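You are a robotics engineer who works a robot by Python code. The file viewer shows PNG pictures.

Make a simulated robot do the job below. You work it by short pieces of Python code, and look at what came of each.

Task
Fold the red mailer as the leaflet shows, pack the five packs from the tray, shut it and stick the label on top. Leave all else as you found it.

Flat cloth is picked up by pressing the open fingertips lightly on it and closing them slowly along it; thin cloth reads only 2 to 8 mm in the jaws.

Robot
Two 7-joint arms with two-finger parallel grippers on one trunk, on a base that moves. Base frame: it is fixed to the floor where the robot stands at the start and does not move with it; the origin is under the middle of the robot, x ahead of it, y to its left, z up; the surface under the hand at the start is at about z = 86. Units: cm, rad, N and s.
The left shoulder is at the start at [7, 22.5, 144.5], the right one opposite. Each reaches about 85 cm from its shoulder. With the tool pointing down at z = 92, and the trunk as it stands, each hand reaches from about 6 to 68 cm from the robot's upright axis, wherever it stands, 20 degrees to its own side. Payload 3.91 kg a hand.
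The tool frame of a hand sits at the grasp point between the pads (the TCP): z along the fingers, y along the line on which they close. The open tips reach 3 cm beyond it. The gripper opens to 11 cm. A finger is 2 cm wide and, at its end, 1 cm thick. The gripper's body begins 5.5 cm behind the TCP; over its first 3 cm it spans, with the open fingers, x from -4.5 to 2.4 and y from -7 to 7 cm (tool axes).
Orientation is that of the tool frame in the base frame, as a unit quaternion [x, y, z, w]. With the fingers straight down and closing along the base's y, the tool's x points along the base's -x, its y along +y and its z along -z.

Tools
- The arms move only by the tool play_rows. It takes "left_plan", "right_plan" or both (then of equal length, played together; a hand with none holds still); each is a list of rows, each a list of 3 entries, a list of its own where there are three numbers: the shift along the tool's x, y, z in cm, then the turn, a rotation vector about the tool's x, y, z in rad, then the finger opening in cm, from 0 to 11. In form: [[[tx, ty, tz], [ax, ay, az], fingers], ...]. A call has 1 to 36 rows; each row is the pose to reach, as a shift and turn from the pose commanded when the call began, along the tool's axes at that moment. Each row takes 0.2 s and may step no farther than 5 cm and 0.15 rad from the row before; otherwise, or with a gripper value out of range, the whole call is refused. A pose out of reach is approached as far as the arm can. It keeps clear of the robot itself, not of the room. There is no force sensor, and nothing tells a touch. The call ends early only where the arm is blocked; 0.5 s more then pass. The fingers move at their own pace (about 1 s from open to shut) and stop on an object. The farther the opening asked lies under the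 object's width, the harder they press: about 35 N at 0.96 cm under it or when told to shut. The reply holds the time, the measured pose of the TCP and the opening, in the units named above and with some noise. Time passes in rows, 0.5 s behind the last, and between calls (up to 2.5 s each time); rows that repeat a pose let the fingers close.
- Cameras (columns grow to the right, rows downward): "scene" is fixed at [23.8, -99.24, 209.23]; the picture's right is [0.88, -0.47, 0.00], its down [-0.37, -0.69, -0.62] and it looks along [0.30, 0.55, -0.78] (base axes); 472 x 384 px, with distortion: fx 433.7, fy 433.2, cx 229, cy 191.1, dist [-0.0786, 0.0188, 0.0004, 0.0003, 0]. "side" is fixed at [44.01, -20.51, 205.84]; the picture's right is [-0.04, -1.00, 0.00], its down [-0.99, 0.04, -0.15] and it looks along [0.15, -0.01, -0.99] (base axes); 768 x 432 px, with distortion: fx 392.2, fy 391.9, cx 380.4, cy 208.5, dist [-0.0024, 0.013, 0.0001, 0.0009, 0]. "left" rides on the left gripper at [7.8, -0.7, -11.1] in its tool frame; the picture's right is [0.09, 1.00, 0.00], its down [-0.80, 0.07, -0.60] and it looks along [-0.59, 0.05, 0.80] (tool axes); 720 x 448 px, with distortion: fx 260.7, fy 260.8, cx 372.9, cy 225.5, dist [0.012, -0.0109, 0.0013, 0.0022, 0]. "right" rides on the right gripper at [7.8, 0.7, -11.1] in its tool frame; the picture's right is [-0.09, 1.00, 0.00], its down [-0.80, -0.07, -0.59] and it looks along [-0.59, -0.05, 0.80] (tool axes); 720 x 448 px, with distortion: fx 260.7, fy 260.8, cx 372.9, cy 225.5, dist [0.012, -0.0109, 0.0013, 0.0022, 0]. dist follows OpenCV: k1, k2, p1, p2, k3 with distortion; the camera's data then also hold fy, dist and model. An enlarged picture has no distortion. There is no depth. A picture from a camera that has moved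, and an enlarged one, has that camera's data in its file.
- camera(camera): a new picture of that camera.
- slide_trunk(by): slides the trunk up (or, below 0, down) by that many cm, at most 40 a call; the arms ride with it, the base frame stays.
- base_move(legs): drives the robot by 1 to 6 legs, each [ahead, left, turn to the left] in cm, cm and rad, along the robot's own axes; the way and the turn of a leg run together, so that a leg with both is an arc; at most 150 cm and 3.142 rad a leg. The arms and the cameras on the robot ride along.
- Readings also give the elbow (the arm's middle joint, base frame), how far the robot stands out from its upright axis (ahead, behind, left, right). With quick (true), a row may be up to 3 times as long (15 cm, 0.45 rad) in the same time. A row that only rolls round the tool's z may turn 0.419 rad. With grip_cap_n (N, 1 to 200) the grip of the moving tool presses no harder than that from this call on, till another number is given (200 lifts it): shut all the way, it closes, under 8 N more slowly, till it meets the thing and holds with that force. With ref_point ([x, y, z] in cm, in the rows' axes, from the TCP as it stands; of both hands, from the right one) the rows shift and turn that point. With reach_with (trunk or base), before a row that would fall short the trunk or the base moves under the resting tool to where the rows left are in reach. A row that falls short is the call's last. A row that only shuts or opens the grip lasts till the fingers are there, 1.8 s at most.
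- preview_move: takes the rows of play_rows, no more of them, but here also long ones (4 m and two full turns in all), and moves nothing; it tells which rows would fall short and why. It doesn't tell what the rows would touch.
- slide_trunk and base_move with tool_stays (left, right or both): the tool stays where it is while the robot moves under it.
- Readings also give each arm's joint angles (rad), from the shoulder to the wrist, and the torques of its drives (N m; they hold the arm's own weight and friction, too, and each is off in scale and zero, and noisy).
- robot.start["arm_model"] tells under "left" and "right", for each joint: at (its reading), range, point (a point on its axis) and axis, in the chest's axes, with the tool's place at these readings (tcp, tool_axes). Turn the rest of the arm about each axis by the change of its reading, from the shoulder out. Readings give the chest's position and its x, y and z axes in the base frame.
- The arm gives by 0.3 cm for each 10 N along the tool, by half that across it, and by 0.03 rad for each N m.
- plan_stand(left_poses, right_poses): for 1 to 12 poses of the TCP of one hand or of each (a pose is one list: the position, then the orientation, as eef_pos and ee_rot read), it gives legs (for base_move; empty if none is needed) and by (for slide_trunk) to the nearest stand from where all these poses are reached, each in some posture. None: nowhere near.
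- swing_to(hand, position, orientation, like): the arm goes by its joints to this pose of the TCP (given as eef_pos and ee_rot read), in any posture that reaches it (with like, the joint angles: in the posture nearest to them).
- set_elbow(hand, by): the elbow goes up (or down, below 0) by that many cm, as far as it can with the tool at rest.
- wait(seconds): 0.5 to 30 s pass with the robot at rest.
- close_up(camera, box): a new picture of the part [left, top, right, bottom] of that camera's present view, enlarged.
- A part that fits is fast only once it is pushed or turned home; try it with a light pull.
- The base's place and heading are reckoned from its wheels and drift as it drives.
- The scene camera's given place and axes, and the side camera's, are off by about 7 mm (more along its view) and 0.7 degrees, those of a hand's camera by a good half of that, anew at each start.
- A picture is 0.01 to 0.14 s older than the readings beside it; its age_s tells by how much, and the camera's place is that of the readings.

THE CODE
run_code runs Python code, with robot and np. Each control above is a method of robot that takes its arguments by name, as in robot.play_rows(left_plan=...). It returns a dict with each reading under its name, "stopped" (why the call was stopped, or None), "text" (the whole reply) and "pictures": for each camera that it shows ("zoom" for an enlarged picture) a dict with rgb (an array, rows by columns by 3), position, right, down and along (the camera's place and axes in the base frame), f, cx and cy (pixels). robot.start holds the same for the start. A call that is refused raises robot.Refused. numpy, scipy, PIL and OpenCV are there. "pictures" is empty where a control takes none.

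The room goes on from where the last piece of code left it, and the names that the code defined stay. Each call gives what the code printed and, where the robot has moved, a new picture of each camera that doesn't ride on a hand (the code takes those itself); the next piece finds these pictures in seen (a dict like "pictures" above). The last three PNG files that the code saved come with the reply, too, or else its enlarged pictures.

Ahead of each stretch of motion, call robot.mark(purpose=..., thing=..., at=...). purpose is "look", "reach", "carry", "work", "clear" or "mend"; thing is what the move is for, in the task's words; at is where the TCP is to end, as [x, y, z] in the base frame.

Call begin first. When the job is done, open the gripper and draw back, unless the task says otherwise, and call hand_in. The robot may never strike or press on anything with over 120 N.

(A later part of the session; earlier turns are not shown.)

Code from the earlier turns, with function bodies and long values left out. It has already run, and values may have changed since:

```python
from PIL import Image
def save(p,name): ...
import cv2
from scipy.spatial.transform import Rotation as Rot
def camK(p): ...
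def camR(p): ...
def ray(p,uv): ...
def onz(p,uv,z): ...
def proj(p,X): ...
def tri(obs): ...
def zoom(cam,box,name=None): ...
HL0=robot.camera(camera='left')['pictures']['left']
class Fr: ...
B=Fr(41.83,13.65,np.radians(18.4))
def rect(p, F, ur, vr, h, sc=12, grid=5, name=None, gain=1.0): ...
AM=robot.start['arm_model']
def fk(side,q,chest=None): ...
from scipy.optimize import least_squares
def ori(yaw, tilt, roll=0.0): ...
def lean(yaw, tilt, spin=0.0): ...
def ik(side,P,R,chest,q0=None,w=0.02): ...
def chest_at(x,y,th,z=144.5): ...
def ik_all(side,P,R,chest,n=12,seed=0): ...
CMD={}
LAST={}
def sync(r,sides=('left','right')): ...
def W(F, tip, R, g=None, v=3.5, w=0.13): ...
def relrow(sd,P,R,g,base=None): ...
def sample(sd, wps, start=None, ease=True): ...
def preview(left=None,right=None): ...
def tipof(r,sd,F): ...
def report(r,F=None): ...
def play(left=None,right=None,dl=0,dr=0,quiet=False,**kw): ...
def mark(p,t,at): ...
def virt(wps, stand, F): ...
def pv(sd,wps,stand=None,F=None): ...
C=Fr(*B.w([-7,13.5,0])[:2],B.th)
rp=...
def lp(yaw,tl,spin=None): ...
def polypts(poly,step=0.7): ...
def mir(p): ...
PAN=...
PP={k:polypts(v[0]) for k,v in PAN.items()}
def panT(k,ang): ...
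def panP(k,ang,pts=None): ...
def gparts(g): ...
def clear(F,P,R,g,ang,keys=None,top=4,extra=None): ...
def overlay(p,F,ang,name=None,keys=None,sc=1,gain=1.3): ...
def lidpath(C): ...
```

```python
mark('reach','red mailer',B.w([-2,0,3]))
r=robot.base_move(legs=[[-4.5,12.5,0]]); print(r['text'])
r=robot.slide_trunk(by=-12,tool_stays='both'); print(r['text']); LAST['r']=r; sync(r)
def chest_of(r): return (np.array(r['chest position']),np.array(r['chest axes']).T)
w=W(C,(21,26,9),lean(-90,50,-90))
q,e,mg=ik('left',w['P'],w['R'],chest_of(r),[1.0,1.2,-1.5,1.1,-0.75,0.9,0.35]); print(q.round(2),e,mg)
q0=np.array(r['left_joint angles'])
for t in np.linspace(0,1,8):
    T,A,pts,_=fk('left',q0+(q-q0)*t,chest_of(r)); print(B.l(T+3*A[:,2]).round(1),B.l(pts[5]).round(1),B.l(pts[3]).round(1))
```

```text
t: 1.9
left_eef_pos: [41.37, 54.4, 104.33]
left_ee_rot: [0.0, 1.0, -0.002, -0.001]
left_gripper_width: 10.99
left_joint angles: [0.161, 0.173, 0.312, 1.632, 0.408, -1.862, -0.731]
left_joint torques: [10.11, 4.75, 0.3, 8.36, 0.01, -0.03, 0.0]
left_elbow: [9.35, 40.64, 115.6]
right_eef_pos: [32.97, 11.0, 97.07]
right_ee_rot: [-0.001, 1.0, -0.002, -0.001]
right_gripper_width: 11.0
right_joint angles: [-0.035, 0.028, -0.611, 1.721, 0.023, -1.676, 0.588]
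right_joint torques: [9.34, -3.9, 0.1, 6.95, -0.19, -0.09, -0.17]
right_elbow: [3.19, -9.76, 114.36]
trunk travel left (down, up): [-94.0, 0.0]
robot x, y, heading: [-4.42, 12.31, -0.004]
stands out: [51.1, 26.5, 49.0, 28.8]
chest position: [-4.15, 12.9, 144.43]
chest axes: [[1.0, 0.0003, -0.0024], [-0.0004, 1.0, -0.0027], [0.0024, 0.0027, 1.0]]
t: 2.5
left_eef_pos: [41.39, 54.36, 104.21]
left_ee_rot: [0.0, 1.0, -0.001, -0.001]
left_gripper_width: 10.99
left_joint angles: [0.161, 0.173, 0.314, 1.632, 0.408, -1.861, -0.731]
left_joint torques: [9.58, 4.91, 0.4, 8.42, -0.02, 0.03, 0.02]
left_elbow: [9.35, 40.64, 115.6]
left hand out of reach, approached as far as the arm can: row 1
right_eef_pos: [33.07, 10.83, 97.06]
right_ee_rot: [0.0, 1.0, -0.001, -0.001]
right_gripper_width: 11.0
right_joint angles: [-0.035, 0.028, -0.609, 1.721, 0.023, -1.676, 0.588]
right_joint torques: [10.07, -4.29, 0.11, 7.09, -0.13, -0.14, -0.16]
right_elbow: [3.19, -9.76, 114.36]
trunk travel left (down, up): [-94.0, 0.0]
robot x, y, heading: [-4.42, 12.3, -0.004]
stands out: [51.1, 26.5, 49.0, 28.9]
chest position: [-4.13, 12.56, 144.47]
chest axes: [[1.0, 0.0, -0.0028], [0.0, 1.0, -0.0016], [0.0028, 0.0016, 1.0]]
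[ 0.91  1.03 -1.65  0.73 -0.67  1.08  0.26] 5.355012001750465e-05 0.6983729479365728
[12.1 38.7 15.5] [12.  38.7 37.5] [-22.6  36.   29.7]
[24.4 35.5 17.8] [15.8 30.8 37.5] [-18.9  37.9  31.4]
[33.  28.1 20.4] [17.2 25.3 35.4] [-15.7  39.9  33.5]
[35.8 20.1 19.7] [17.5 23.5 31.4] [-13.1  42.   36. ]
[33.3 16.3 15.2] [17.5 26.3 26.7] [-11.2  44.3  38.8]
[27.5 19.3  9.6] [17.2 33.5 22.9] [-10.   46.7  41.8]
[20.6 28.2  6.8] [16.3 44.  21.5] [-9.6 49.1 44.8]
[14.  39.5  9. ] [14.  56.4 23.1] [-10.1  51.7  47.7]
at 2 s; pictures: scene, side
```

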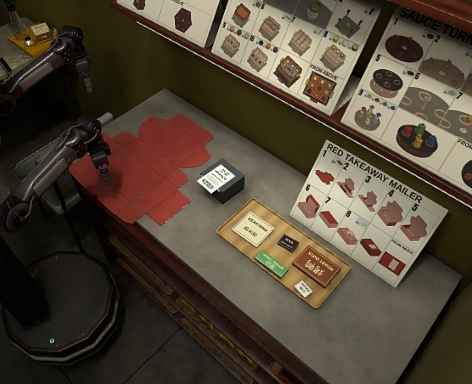

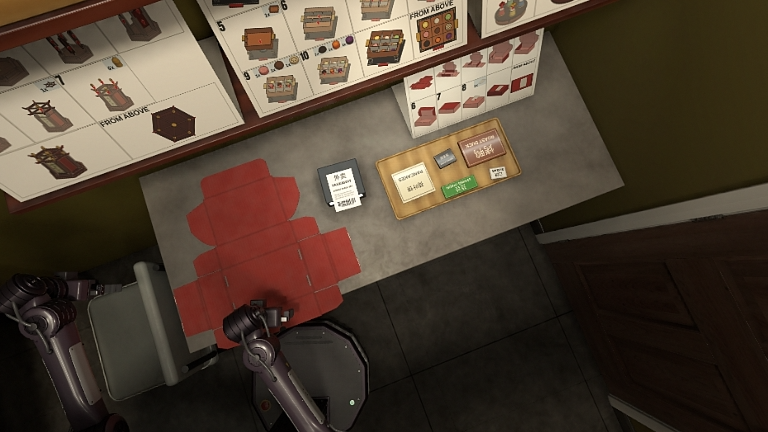

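```python
r=LAST['r']; q=np.array(r['left_joint angles']); P,R,_=CMD['left']
def selfm(sd,P,R,chs,q,dz):
    T,A,pts,_=fk(sd,q,chs); zt=pts[3][2]+dz; lo,hi=np.array(AM[sd]['range']).T
    def f(x):
        T2,A2,p2,_=fk(sd,x,chs); return np.concatenate([T2-T,20*Rot.from_matrix(A2@A.T).as_rotvec(),[0.3*(p2[3][2]-zt)]])
    x=least_squares(f,q+np.array([0,0.1,-0.1,0,0,0,0]),bounds=(lo,hi)).x; return x,np.linalg.norm(f(x))
for i in range(8):
    q,e=selfm('left',P,R,chest_of(r),q,3); print(q.round(2),round(e,2),fk('left',q,chest_of(r))[2][3].round(1))
HR1=robot.camera(camera='right')['pictures']['right']; HL1=robot.camera(camera='left')['pictures']['left']
overlay(HR1,B,{},'a.png',sc=1.5,gain=1); overlay(HL1,B,{},'b.png',sc=1.5,gain=1)
z1=zoom('side',[140,140,385,365]); overlay(z1,B,{},'c.png',sc=1.5)
```

```text
[ 0.22  0.41 -0.03  1.49  1.24 -2.01 -1.27] 0.18 [ 10.5  46.9 118.1]
[ 0.23  0.42 -0.05  1.49  1.26 -2.01 -1.28] 0.88 [ 10.7  47.  118.2]
[ 0.24  0.43 -0.06  1.48  1.28 -2.01 -1.29] 0.88 [ 10.8  47.2 118.4]
[ 0.24  0.43 -0.08  1.47  1.3  -2.01 -1.3 ] 0.88 [ 10.9  47.3 118.5]
[ 0.25  0.44 -0.09  1.46  1.33 -2.01 -1.32] 0.88 [ 11.1  47.5 118.6]
[ 0.25  0.44 -0.1   1.45  1.35 -2.01 -1.33] 0.88 [ 11.2  47.6 118.7]
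[ 0.26  0.45 -0.11  1.44  1.36 -2.01 -1.34] 0.88 [ 11.3  47.7 118.8]
[ 0.27  0.45 -0.13  1.44  1.38 -2.01 -1.35] 0.88 [ 11.5  47.8 118.9]
at 2 s; pictures: a.png, b.png, c.png
```

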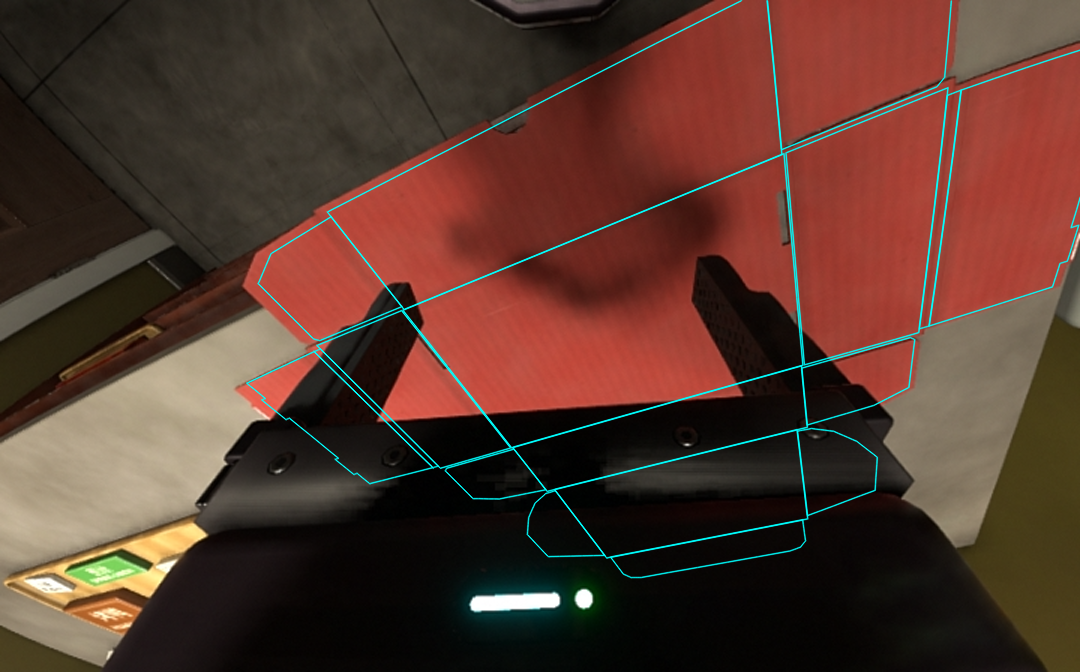

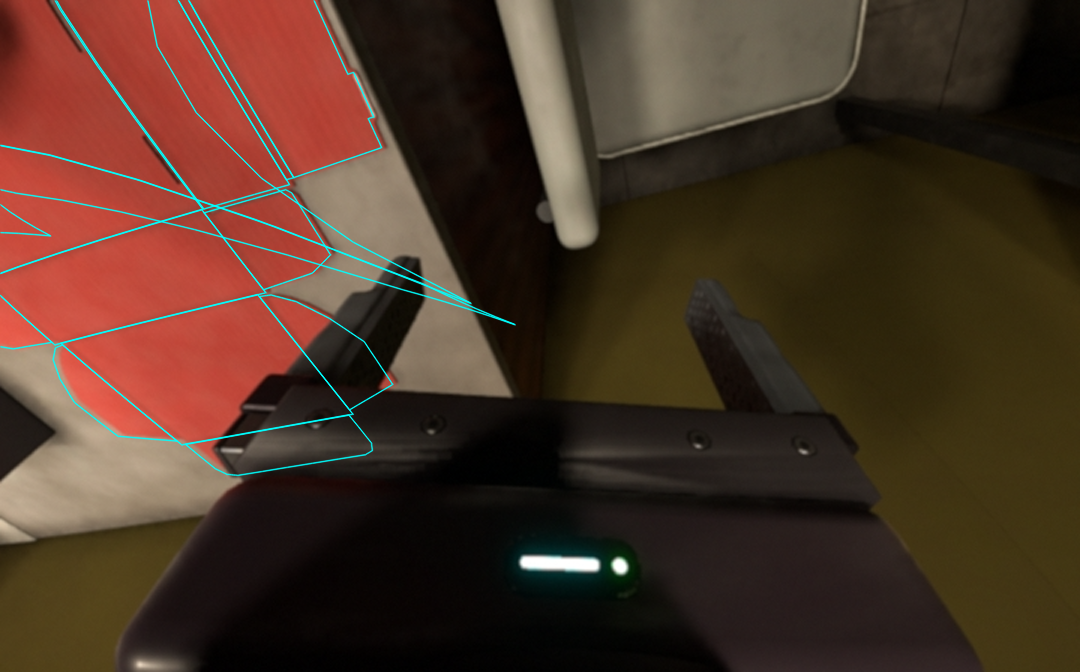

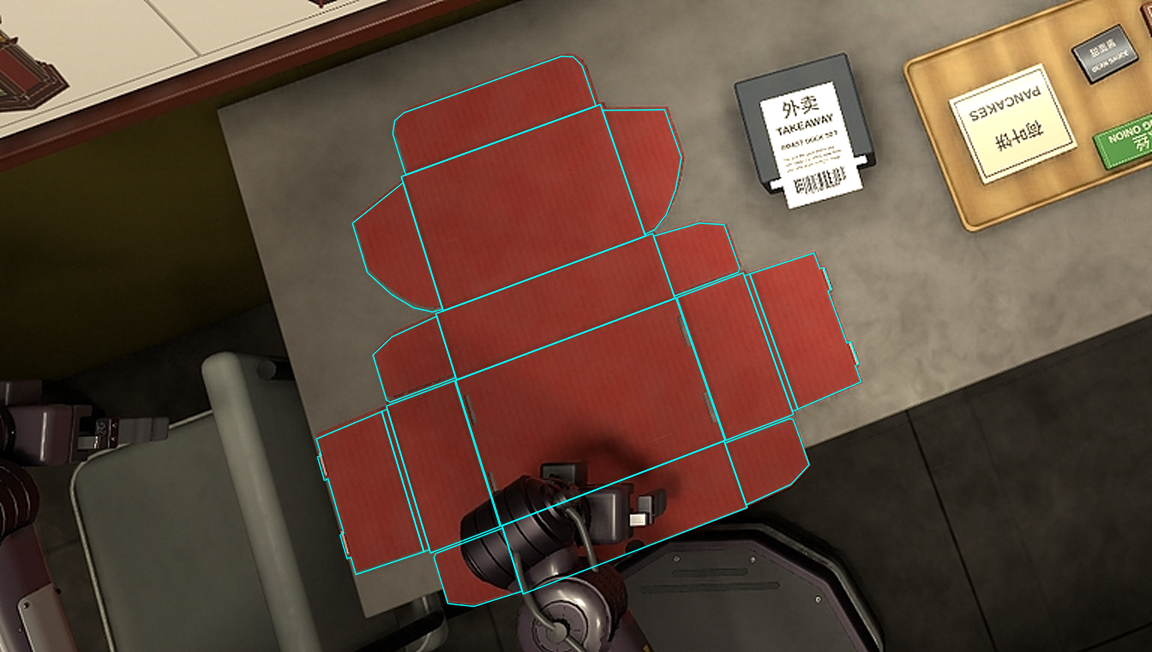

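```python
X,e=tri([(z1,(218/1.5,362/1.5)),(HL1,(577/1.5,236/1.5)),(HL0,(481,131))]); print('chair top',B.l(X).round(1),np.round(e,2))
RH=lean(0,45); RL=lean(-90,50,-90)
wr=W(B,(-2,0,3),RH,11)
mark('reach','red mailer',wr)
r=play(right=[wr],left=[dict(P=CMD['left'][0],R=CMD['left'][1],g=0,v=3,w=.1,n=4)])
w=W(C,(22,25,16),RL)
q,e,mg=ik('left',w['P'],w['R'],chest_of(r),[1.0,1.2,-1.5,1.1,-0.75,0.9,0.35]); print(q.round(2),e,mg)
q0=np.array(r['left_joint angles'])
for t in np.linspace(0,1,8):
    T,A,pts,_=fk('left',q0+(q-q0)*t,chest_of(r)); print(B.l(T+3*A[:,2]).round(1),B.l(pts[5]).round(1),B.l(pts[3]).round(1))
qL=q; wL=w
```

```text
chair top [19.5 38.9 -7.3] [0.45 0.21 0.49]
left tip [19.23 25.17 15.48] dev [-0.19 -0.1   0.27] drot [ 0.003  0.001 -0.   ] g 0.02 elbow [-16.  22.  30.] 
    q [0.154, 0.175, 0.311, 1.641, 0.407, -1.868, -0.728] tau [10.47, 4.86, 0.72, 7.93, -0.02, 0.05, -0.02]
right tip [  4.64 -13.42   3.14] dev [-0.36  0.09  0.15] drot [-0.001  0.002 -0.004] g 11.0 elbow [-36. -35.  31.] 
    q [0.157, 0.419, -1.229, 1.583, 0.471, -0.709, 0.592] tau [9.22, -1.27, 2.21, 6.58, 0.67, 0.29, -0.13]
t 5.2 stopped None chest z 144.51 base [-4.42, 12.3, -0.004]
[ 1.04  1.18 -1.59  0.97 -0.83  0.98  0.26] 3.0064135324931432e-05 0.6376936826898133
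[11.8 38.7 15.6] [11.9 38.7 37.6] [-22.7  36.1  29.8]
[25.2 35.9 20.6] [15.9 31.2 39.9] [-18.3  38.5  31.8]
[34.4 28.5 25.8] [17.6 25.8 39.8] [-14.7  41.   34.5]
[37.4 20.2 27.1] [18.4 24.1 37.5] [-11.9  43.5  37.7]
[35.2 16.2 23.4] [18.9 26.6 34.1] [-10.1  46.2  41.3]
[29.6 19.2 17.9] [19.1 33.4 31. ] [-9.4 49.  45. ]
[22.5 27.9 14.6] [18.1 43.5 29.6] [-9.8 51.9 48.6]
[15.  38.5 16. ] [15.  55.4 30.1] [-11.3  54.6  51.8]
at 5 s; pictures: scene, side
```

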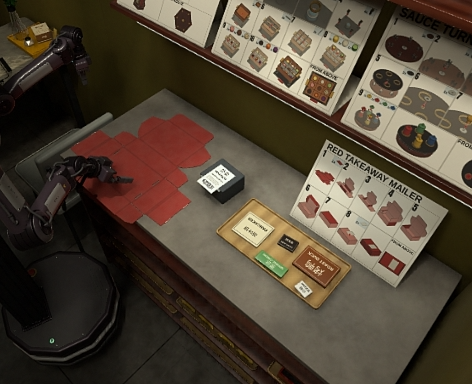

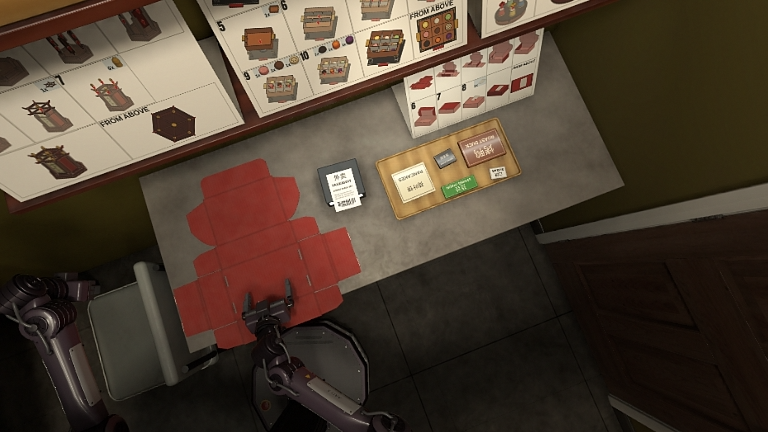

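```python
r=robot.slide_trunk(by=-12,tool_stays='right'); LAST['r']=r; sync(r); report(r)
w=W(C,(22,26,10),RL)
q,e,mg=ik('left',w['P'],w['R'],chest_of(r),[1.0,1.2,-1.5,1.1,-0.75,0.9,0.35]); print(q.round(2),e,mg)
q0=np.array(r['left_joint angles']); hs=[]
for t in np.linspace(0,1,8):
    T,A,pts,_=fk('left',q0+(q-q0)*t,chest_of(r)); print(B.l(T+3*A[:,2]).round(1),B.l(pts[5]).round(1),B.l(pts[3]).round(1)); hs.append(B.l(T+3*A[:,2])[2])
if r['chest position'][2]<134 and min(hs)>2.5:
    mark('reach','red mailer lid',w)
    r=robot.swing_to(hand='left',position=w['P'].tolist(),orientation=Rot.from_matrix(w['R']).as_quat().tolist(),like=q.tolist()); LAST['r']=r
    CMD['left']=[w['P'],w['R'],0.]; report(r)
    print(pv('left',lidpath(C)))
    print(pv('right',[W(B,(-2,0,0.7),RH),W(C,(-2,0,0.7),RH),W(C,(-2,0,9),RH),W(C,(-18,-5,2),RH),W(C,(-13,-5,-3),RH),W(C,(-8,-5,5),RH),W(C,(-4,-5,5),RH)]))
```

```text
left tip [19.25 25.08  3.51] dev [0. 0. 0.] drot [0. 0. 0.] g 0.02 elbow [-15.  23.  18.] 
    q [0.159, 0.175, 0.312, 1.641, 0.401, -1.869, -0.723] tau [9.43, 5.22, 0.86, 8.31, -0.07, 0.05, -0.08]
right tip [  4.71 -13.5    3.11] dev [0. 0. 0.] drot [0. 0. 0.] g 11.0 elbow [-36. -38.  20.] 
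    q [0.213, 0.525, -1.213, 1.969, 0.524, -1.019, 0.49] tau [10.07, -1.32, 2.55, 6.65, 0.46, 0.47, -0.04]
t 7.7 stopped None chest z 132.37 base [-4.42, 12.3, -0.004]
[ 1.21  1.29 -1.64  1.09 -0.97  0.96  0.24] 5.397653481493519e-05 0.4979324633741009
[12.  38.5  3.7] [11.9 38.5 25.7] [-22.6  35.9  17.6]
[26.4 35.6 10.8] [16.2 30.8 29.7] [-17.6  38.6  20. ]
[35.7 27.6 18.2] [18.  25.4 31. ] [-13.5  41.3  23.4]
[38.4 19.2 20.6] [19.  23.8 29.8] [-10.5  44.2  27.4]
[36.  15.8 17.2] [19.8 26.7 27.3] [-9.  47.2 31.7]
[30.6 19.9 11.6] [20.2 33.9 25.1] [-8.9 50.3 35.9]
[23.1 29.3  8.5] [19.  44.4 24. ] [-10.2  53.4  39.7]
[15.  39.5 10. ] [15.  56.4 24.1] [-12.8  56.3  42.7]
left tip [22.11 26.02  9.82] dev [ 0.12  0.02 -0.18] drot [ 0.002  0.002 -0.003] g 0.02 elbow [-6. 44. 43.] 
    q [1.18, 1.312, -1.59, 1.117, -0.983, 0.937, 0.244] tau [10.82, 5.31, 4.76, -0.38, 0.16, 1.07, -0.08]
right tip [  4.78 -13.48   3.08] dev [ 0.07  0.02 -0.03] drot [0. 0. 0.] g 11.0 elbow [-36. -38.  20.] 
    q [0.209, 0.527, -1.21, 1.97, 0.52, -1.018, 0.494] tau [10.56, -0.68, 2.94, 7.07, 0.42, 0.32, -0.13]
t 12.0 stopped None chest z 132.34 base [-4.42, 12.3, -0.004]
every row is in reach
every row is in reach
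at 12 s; pictures: scene, side
```

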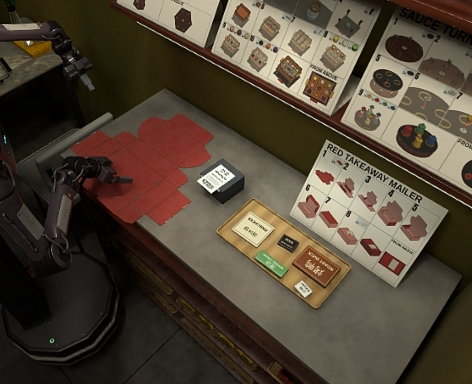

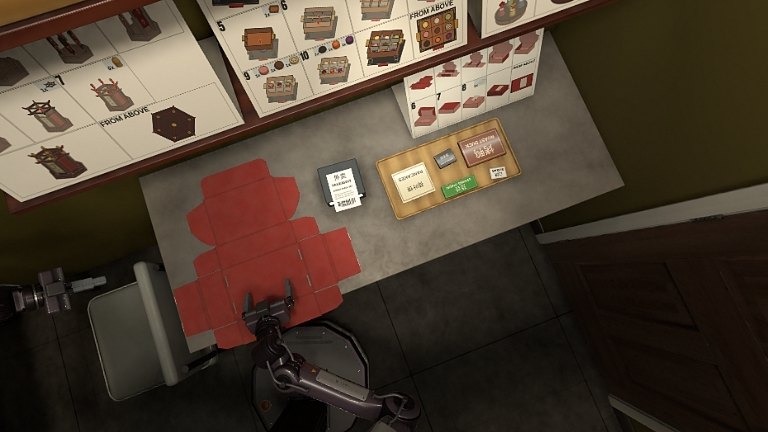

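```python
w=W(B,(-2,0,0.5),RH,11,v=0.9); mark('reach','red mailer',w)
r=play(right=[w])
p=robot.camera(camera='right')['pictures']['right']; overlay(p,B,{},'a.png',sc=1.3,gain=1,keys=['base','back','lid'])
p=robot.camera(camera='left')['pictures']['left']; overlay(p,B,{},'b.png',sc=1.3,gain=1,keys=['base','back','lid','dustL','inL'])
```

```text
left tip [22.05 25.99  9.84] dev [ 0.06 -0.01 -0.16] drot [-0.     0.001 -0.003] g 0.02 elbow [-6. 43. 43.] 
    q [1.18, 1.307, -1.59, 1.112, -0.983, 0.939, 0.243] tau [10.71, 5.01, 4.65, -0.97, 0.17, 1.11, -0.08]
right tip [  5.19 -13.52   1.09] dev [ 0.16 -0.02  0.56] drot [-0.    -0.014 -0.001] g 11.0 elbow [-36. -38.  20.] 
    q [0.195, 0.511, -1.206, 1.895, 0.503, -0.935, 0.511] tau [5.15, 0.43, 0.74, 2.63, -0.19, -0.67, -0.05]
t 13.0 stopped None chest z 132.41 base [-4.42, 12.3, -0.004]
at 13 s; pictures: scene, side, a.png, b.png
```

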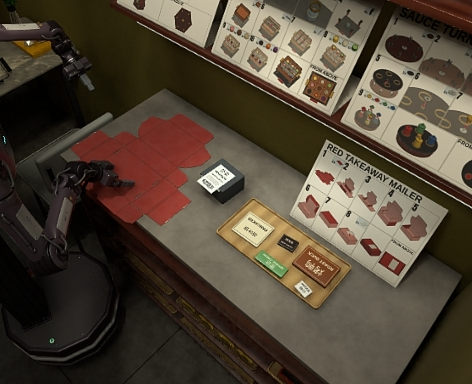

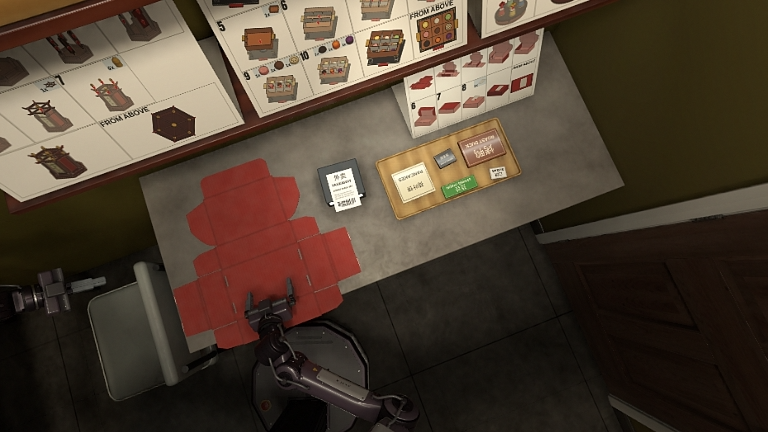

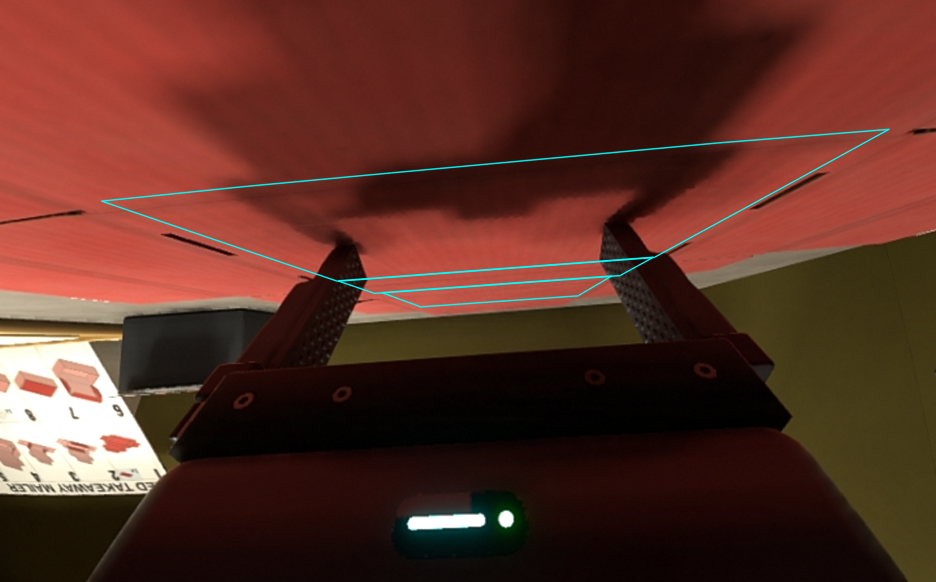

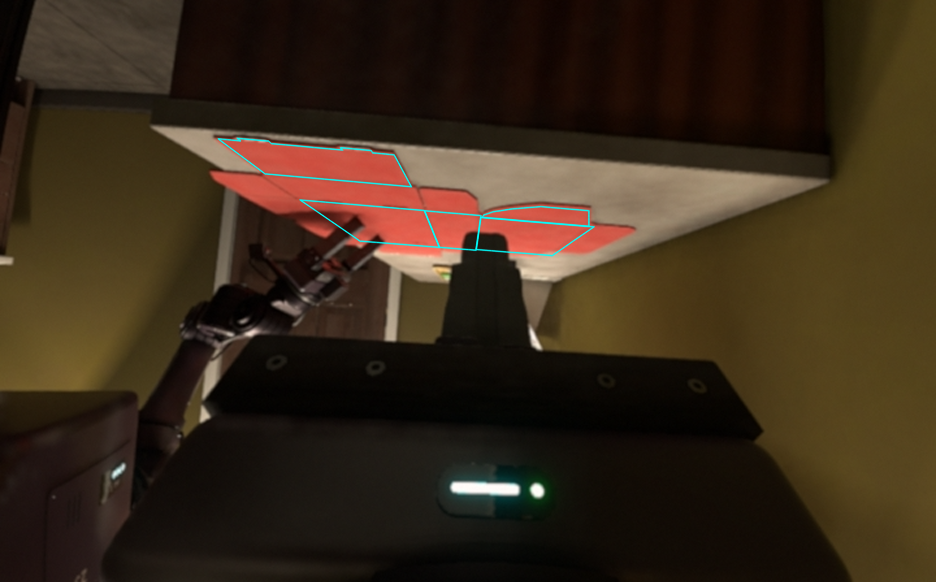

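```python
w=W(C,(-2,0,0.55),RH,11,v=1.6); mark('carry','red mailer',w)
r=play(right=[w])
z1=zoom('side',[100,150,360,400]); overlay(z1,C,{},'a.png',sc=1.5)
HL2=robot.camera(camera='left')['pictures']['left']; overlay(HL2,C,{},'b.png',sc=1.5,gain=1,keys=['base','back','lid','dustL','bearL','tuck'])
```

```text
left tip [22.08 25.97  9.84] dev [ 0.1  -0.03 -0.16] drot [ 0.001  0.003 -0.006] g 0.02 elbow [-6. 43. 43.] 
    q [1.178, 1.307, -1.59, 1.112, -0.981, 0.939, 0.243] tau [10.51, 5.26, 4.79, -0.43, 0.25, 0.95, 0.0]
right tip [-1.73 -0.16  0.88] dev [ 0.23 -0.15  0.29] drot [-0.005 -0.021 -0.002] g 10.93 elbow [-32. -28.  17.] 
    q [0.23, 0.161, -1.658, 1.731, 1.253, -0.963, 0.113] tau [-0.65, -4.31, -1.3, 3.72, -1.31, -1.19, -0.02]
t 15.4 stopped None chest z 132.37 base [-4.42, 12.3, -0.004]
at 15 s; pictures: scene, side, a.png, b.png
```

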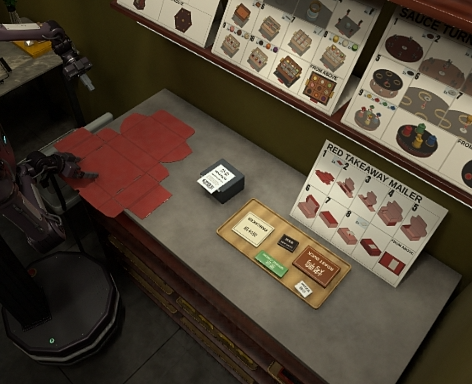

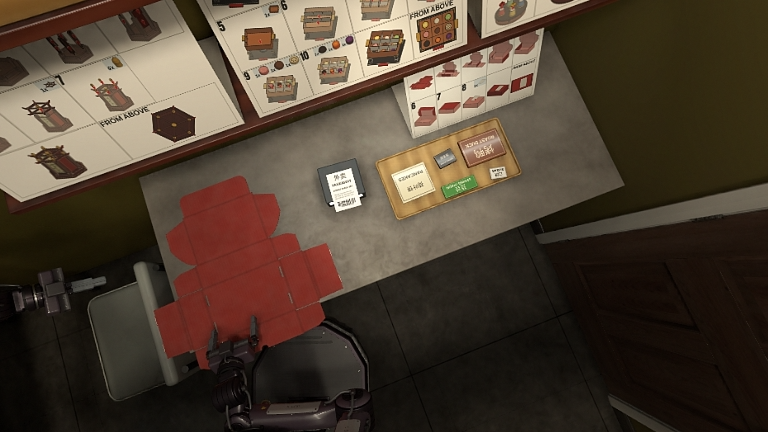

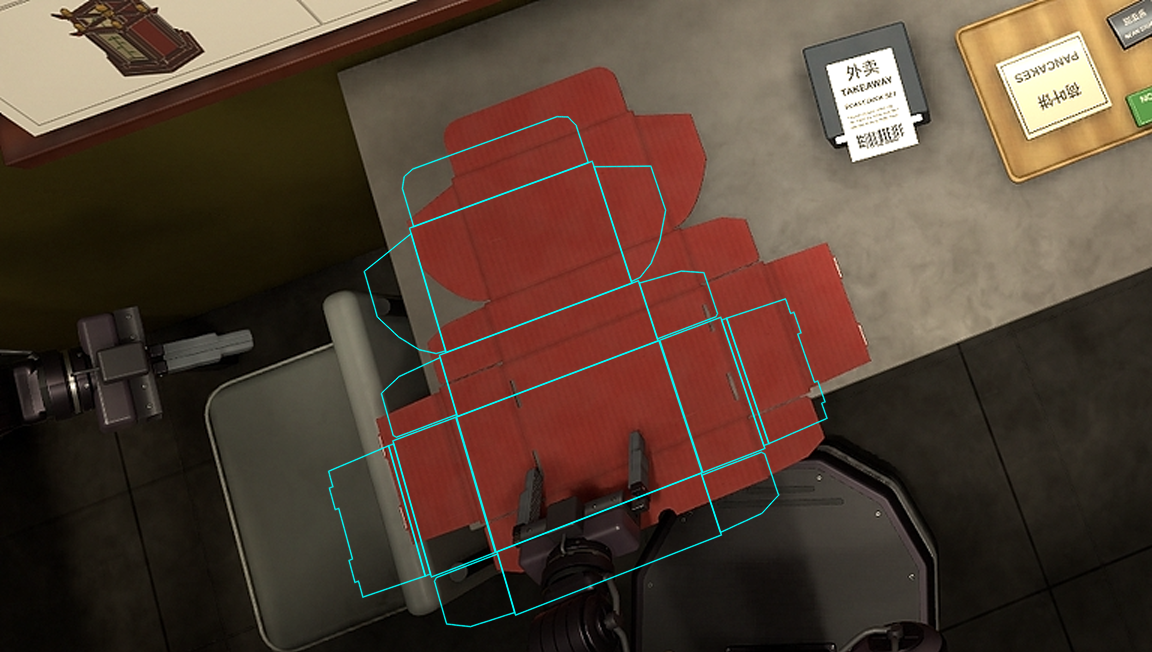

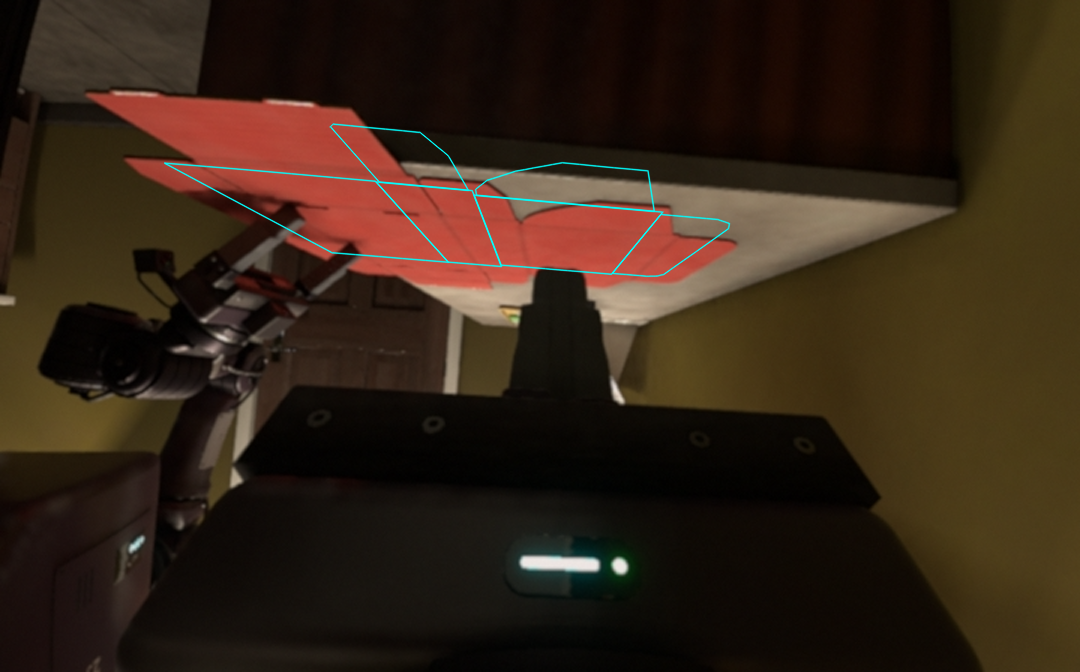

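```python
from scipy import ndimage as ndi
def redmask(p):
    im=np.asarray(p['rgb']).astype(float); im=cv2.GaussianBlur(im,(0,0),0.7)
    return (im[...,0]>1.75*im[...,1])&(im[...,0]>1.75*im[...,2])&(im[...,0]>45)
def sdt(m): return ndi.distance_transform_edt(~m)-ndi.distance_transform_edt(m)
def outline(k,idx=None,n=8):
    poly=np.array(PAN[k][0],float); E=list(zip(poly,np.roll(poly,-1,0))); idx=range(len(E)) if idx is None else idx
    pts=np.concatenate([np.linspace(E[i][0],E[i][1],n)[1:-1] for i in idx]); return np.c_[pts,np.full(len(pts),0.15)]
def fitflat(p,F0,ang={},edges=None):
    D=sdt(redmask(p)); edges=edges or {'tuck':[0,3,6],'dustL':[3,4,5],'dustR':[3,4,5],'inR':[0,5,10],'inL':[0,5,10],'bearR':[2,4],'bearL':[2,4]}
    X=np.concatenate([panP(k,ang,outline(k,i)) for k,i in edges.items()])
    def f(x):
        uv=proj(p,Fr(*x).w(X)); return ndi.map_coordinates(D,[uv[:,1],uv[:,0]],order=1,mode='nearest')
    x=np.array([F0.o[0],F0.o[1],F0.th])
    for sc in (8,1.5): x=least_squares(f,x,loss='cauchy',f_scale=sc,x_scale=[1,1,0.03],diff_step=None).x
    return Fr(*x),np.median(np.abs(f(x)))
B0,e=fitflat(robot.start['pictures']['side'],B); print('side-cam fit at start',B.l(B0.o).round(2),np.degrees(B0.th-B.th),e)
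F1,e=fitflat(z1,Fr(*B.w([-3.7,7.3,0])[:2],B.th)); print('now',B.l(F1.o).round(2),np.degrees(F1.th-B.th),e)
overlay(z1,F1,{},'a.png',sc=1.5)
print(F1.l(np.array(LAST['r']['right_eef_pos'])),tipof(LAST['r'],'right',F1))
for uv in [(402,161),(953,207),(600,176)]: print(B.l(onz(HL2,(uv[0]/1.5,uv[1]/1.5),86.1)).round(2))
```

```text
side-cam fit at start [ 0.26 -0.08  0.  ] -0.367818713707839 0.32826068794370744
now [-3.    6.81  0.  ] 0.8285327408172957 0.45345803409756513
[-7.79241636  6.65459837  2.96      ] [-5.62659706  6.60764563  0.88466335]
[ 4.07 29.03  0.1 ]
[42.61 29.95  0.1 ]
[17.62 29.54  0.1 ]
at 15 s; pictures: a.png
```

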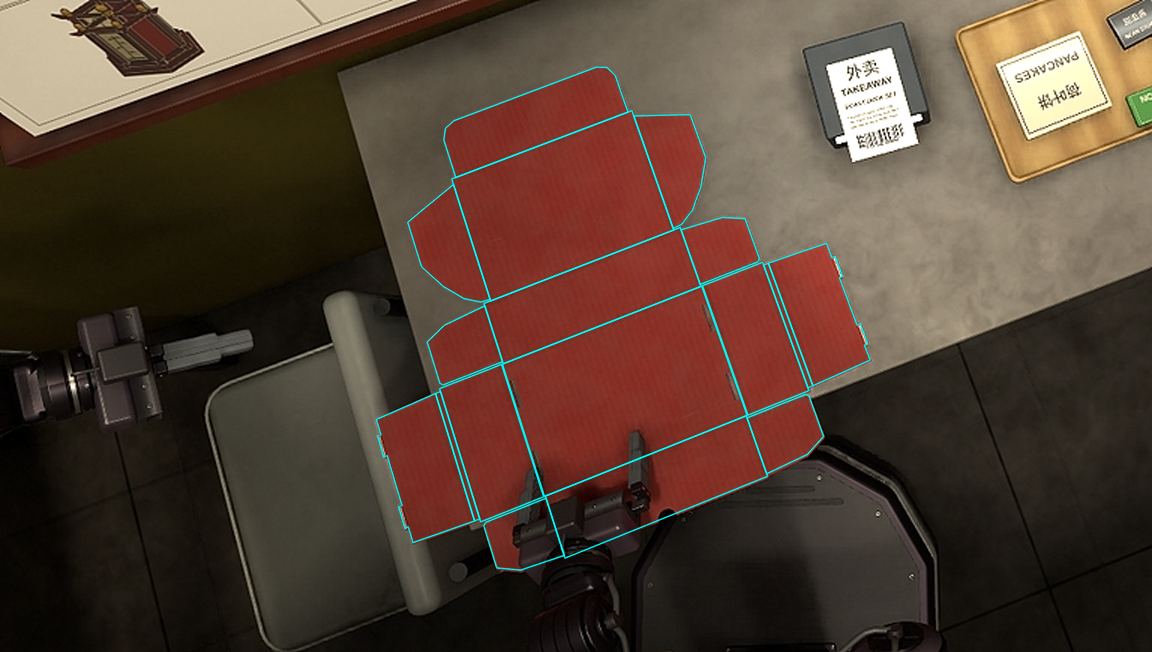

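```python
r=LAST['r']; t0=tipof(r,'right',F1)
RH=lean(0,45)
a=W(F1,(0.5,-4,0.05),RH,11,v=1.0); b=dict(a); b['P']=a['P']+C.R@np.array([-3.9,6.9,0]); b['v']=1.0
mark('mend','red mailer',a)
r=play(right=[W(F1,(t0[0]+0.5,t0[1]-1,2.2),RH,v=2),W(F1,(0.5,-4,2.2),RH,v=3),a])
mark('carry','red mailer',b)
r=play(right=[b])
z1=zoom('side',[100,150,360,400]); F2,e=fitflat(z1,Fr(*B.w([-5.5,11,0])[:2],B.th+0.015)); print('now',B.l(F2.o).round(2),np.degrees(F2.th-B.th),e,tipof(r,'right',F2)); overlay(z1,F2,{},'a.png',sc=1.5)
```

```text
left tip [21.91 25.97 10.06] dev [-0.08 -0.03  0.06] drot [-0.     0.001 -0.003] g 0.02 elbow [-6. 43. 43.] 
    q [1.176, 1.306, -1.59, 1.112, -0.981, 0.939, 0.243] tau [10.96, 5.1, 4.63, -1.05, 0.17, 1.05, -0.06]
right tip [  4.88 -10.56   0.95] dev [0.27 0.11 0.85] drot [ 0.003 -0.024  0.005] g 10.99 elbow [-35. -36.  19.] 
    q [0.206, 0.443, -1.276, 1.864, 0.613, -0.939, 0.433] tau [1.97, 1.32, -0.36, 0.68, -0.54, -1.4, 0.01]
t 17.5 stopped None chest z 132.53 base [-4.42, 12.3, -0.004]
left tip [21.92 25.95 10.09] dev [-0.07 -0.05  0.09] drot [-0.     0.001 -0.003] g 0.02 elbow [-6. 43. 43.] 
    q [1.178, 1.307, -1.59, 1.114, -0.981, 0.937, 0.244] tau [10.5, 5.83, 4.88, -0.33, 0.25, 0.99, -0.01]
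right tip [ 0.82 -3.68  0.96] dev [0.12 0.09 0.86] drot [ 0.001 -0.026  0.004] g 10.99 elbow [-34. -32.  18.] 
    q [0.227, 0.281, -1.522, 1.799, 1.009, -0.953, 0.225] tau [-1.88, 0.57, -0.77, -0.08, -0.61, -2.05, 0.11]
t 19.6 stopped None chest z 132.51 base [-4.42, 12.3, -0.004]
now [-3.11  7.03  0.  ] 0.8992357993816523 0.48298144770911733 [-3.02481545  2.83956634  0.96423313]
at 20 s; pictures: scene, side, a.png
```

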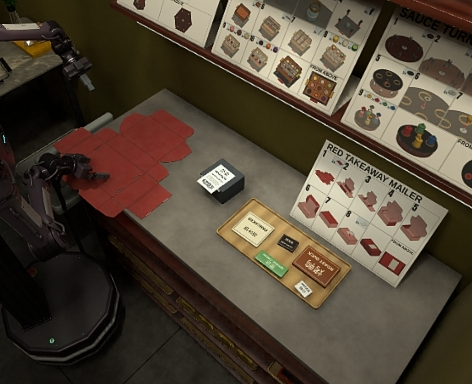

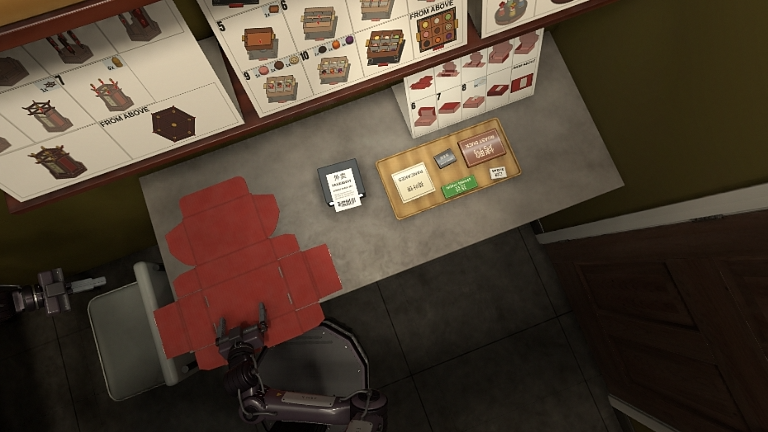

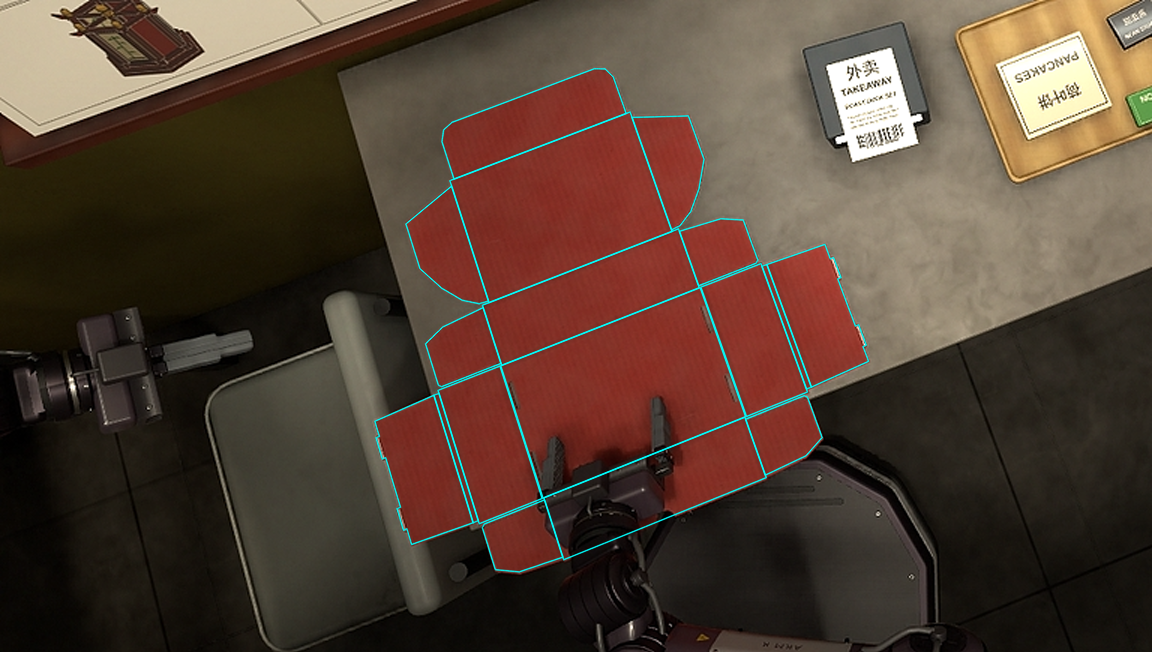

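```python
FREE=[('left',[0.161,0.173,0.311,1.634,0.408,-1.861,-0.73],[9.9,5.0,0.55,8.25,-0.02,0.03,-0.03]),
('right',[-0.037,0.03,-0.607,1.723,0.021,-1.674,0.586],[9.75,-4.13,0.03,7.06,-0.14,-0.11,-0.15]),
('right',[0.157,0.419,-1.229,1.583,0.471,-0.709,0.592],[9.22,-1.27,2.21,6.58,0.67,0.29,-0.13]),
('right',[0.211,0.526,-1.21,1.97,0.522,-1.018,0.492],[10.3,-1.0,2.75,6.86,0.44,0.4,-0.09]),
('left',[1.178,1.307,-1.59,1.112,-0.981,0.939,0.243],[10.7,5.3,4.75,-0.64,0.2,1.04,-0.05])]
CH0=(np.zeros(3),np.eye(3))
def gfeat(sd,q):
    T,A,pts,axs=fk(sd,q,CH0); M=[(pts[2],2),(pts[3],3),(pts[4],4),(pts[5],5),(T,7),(pts[5]+5*A[:,0],7),(pts[5],7)]
    return np.array([[ (np.cross((X-pts[j])/100,[0,0,9.81])@axs[j] if j<k else 0) for X,k in M[:5]] for j in range(7)])
from scipy.optimize import nnls
def fitg():
    global GM,GOFF
    A=np.concatenate([gfeat(s,q) for s,q,t in FREE]); b=np.concatenate([t for s,q,t in FREE]); GM=nnls(A,b)[0]
    GOFF={sd:np.mean([np.array(t)-gfeat(s,q)@GM for s,q,t in FREE if s==sd],0) for sd in ('left','right')}
    print(GM.round(2),[(np.array(t)-gfeat(s,q)@GM-GOFF[s]).round(1).tolist() for s,q,t in FREE])
fitg()
def force(sd,q,tau,F=None):
    T,A,pts,axs=fk(sd,q,CH0); tip=T+2.5*A[:,2]
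    J=np.array([np.cross(axs[j],(tip-pts[j])/100) for j in range(7)]); d=np.array(tau)-gfeat(sd,q)@GM-GOFF[sd]
    w=1/np.array([0.5,0.5,0.35,0.35,0.12,0.12,1]); f=np.linalg.lstsq(J*w[:,None],d*w,rcond=None)[0]
    return (f@(F or C).R).round(1)  # force the hand exerts
for q,t in [([0.195,0.511,-1.206,1.895,0.503,-0.935,0.511],[5.15,0.43,0.74,2.63,-0.19,-0.67,-0.05]),([0.23,0.161,-1.658,1.731,1.253,-0.963,0.113],[-0.65,-4.31,-1.3,3.72,-1.31,-1.19,-0.02]),([0.206,0.443,-1.276,1.864,0.613,-0.939,0.433],[1.97,1.32,-0.36,0.68,-0.54,-1.4,0.01]),([0.227,0.281,-1.522,1.799,1.009,-0.953,0.225],[-1.88,0.57,-0.77,-0.08,-0.61,-2.05,0.11])]: print(force('right',q,t))
z=zoom('right',[200,90,680,300]); save(z,'a.png'); z=zoom('left',[120,110,280,210]); save(z,'b.png')
```

```text
[0.   2.96 0.   1.45 0.79] [[-0.2, -0.2, 0.8, 0.5, 0.1, 0.0, 0.0], [0.5, 0.5, 0.7, 0.0, 0.2, 0.3, -0.0], [-0.6, 0.0, -0.2, -0.0, -0.1, -0.2, -0.0], [0.1, -0.6, -0.5, 0.0, -0.1, -0.1, 0.0], [0.2, 0.2, -0.8, -0.5, -0.1, -0.0, -0.0]]
[  0.7   1.1 -10.7]
[-4.6  4.8 -9.9]
[ -0.6   0.9 -15.2]
[ -3.2   0.6 -17.1]
at 20 s; pictures: a.png, b.png
```

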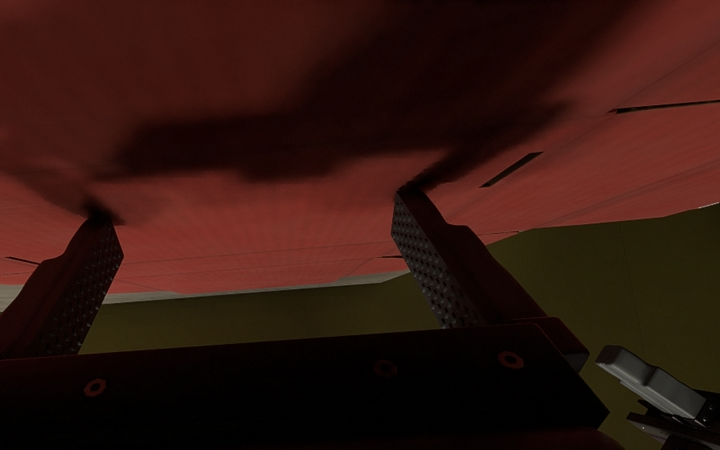

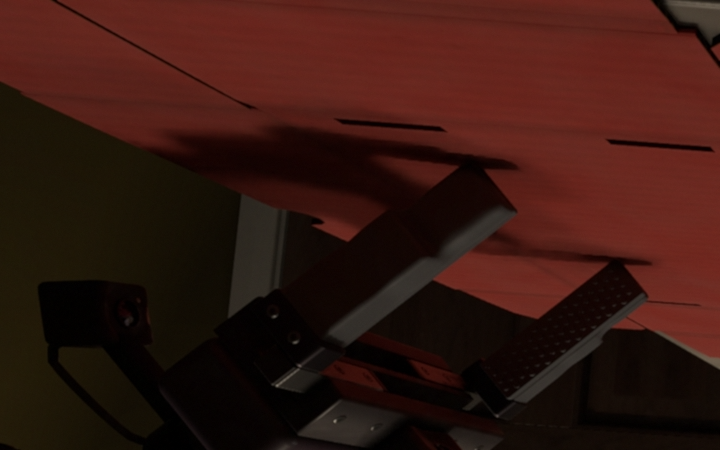

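```python
a=W(F2,(-4.0,6.7,0.4),RH,11,v=1.0); b=dict(a); b['P']=a['P']+C.R@np.array([-2.4,6.3,0]); b['v']=1.0
print(pv('right',[a,b]))
mark('carry','red mailer',b)
res=pv('right',[a,b])
if 'every row' in res:
    r=play(right=[a,b]); print(force('right',r['right_joint angles'],r['right_joint torques']))
    z1=zoom('side',[100,150,360,400]); 
    best=min((fitflat(z1,Fr(*B.w([-3.1-2.2*t,7+6.3*t,0])[:2],B.th+0.015)) for t in (0,0.5,1)),key=lambda x:x[1]); F3,e=best
    print('now',B.l(F3.o).round(2),np.degrees(F3.th-B.th),e,tipof(r,'right',F3)); overlay(z1,F3,{},'a.png',sc=1.5)
```

```text
every row is in reach
left tip [21.96 26.01 10.01] dev [-0.03  0.01  0.01] drot [-0.     0.001 -0.003] g 0.02 elbow [-6. 43. 43.] 
    q [1.178, 1.309, -1.588, 1.117, -0.981, 0.937, 0.244] tau [10.56, 5.8, 4.86, -0.55, 0.25, 1.0, -0.02]
right tip [-2.43  6.29  0.98] dev [ 0.13 -0.15  0.53] drot [-0.004 -0.022 -0.009] g 10.91 elbow [-31. -22.  17.] 
    q [0.201, -0.044, -1.714, 1.545, 1.326, -0.962, 0.08] tau [-2.37, -5.03, -1.37, 3.59, -1.33, -1.51, -0.04]
t 22.5 stopped None chest z 132.34 base [-4.41, 12.31, -0.004]
[ -5.8   4.3 -11.1]
now [-4.34 13.23  0.  ] -2.180923374426677 0.691829393016917 [-5.33979399  6.35973628  0.97647809]
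at 22 s; pictures: scene, side, a.png
```

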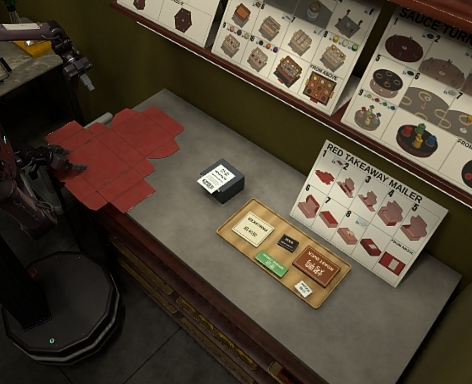

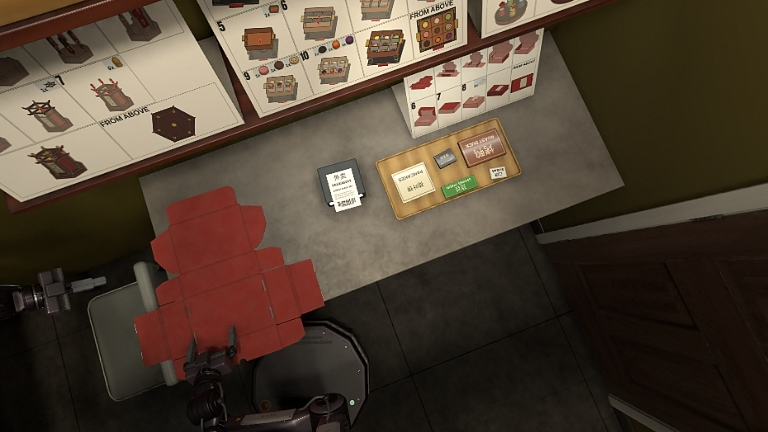

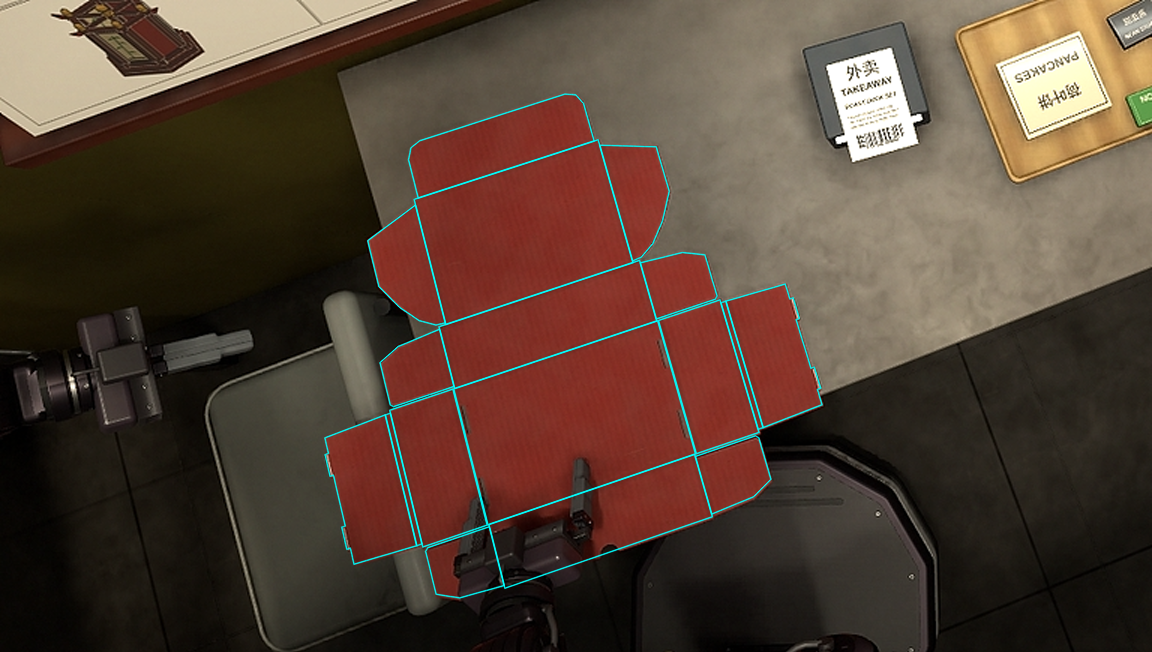

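```python
C=Fr(*(F3.o[:2]-(B0.o-B.o)[:2]*0.5),F3.th,z=86.15)
zl=zoom('left',[250,70,530,200]); overlay(zl,C,{},'a.png',sc=1.5,gain=1.6,keys=['lid','dustL','bearL','tuck'])
zs=zoom('side',[125,200,215,300]); rect(zs,C,(5,35),(5,32),0.1,sc=30,grid=1,name='b.png',gain=1.8)
print(pv('left',lidpath(C)))
```

```text
every row is in reach
at 22 s; pictures: scene, side, a.png, b.png
```

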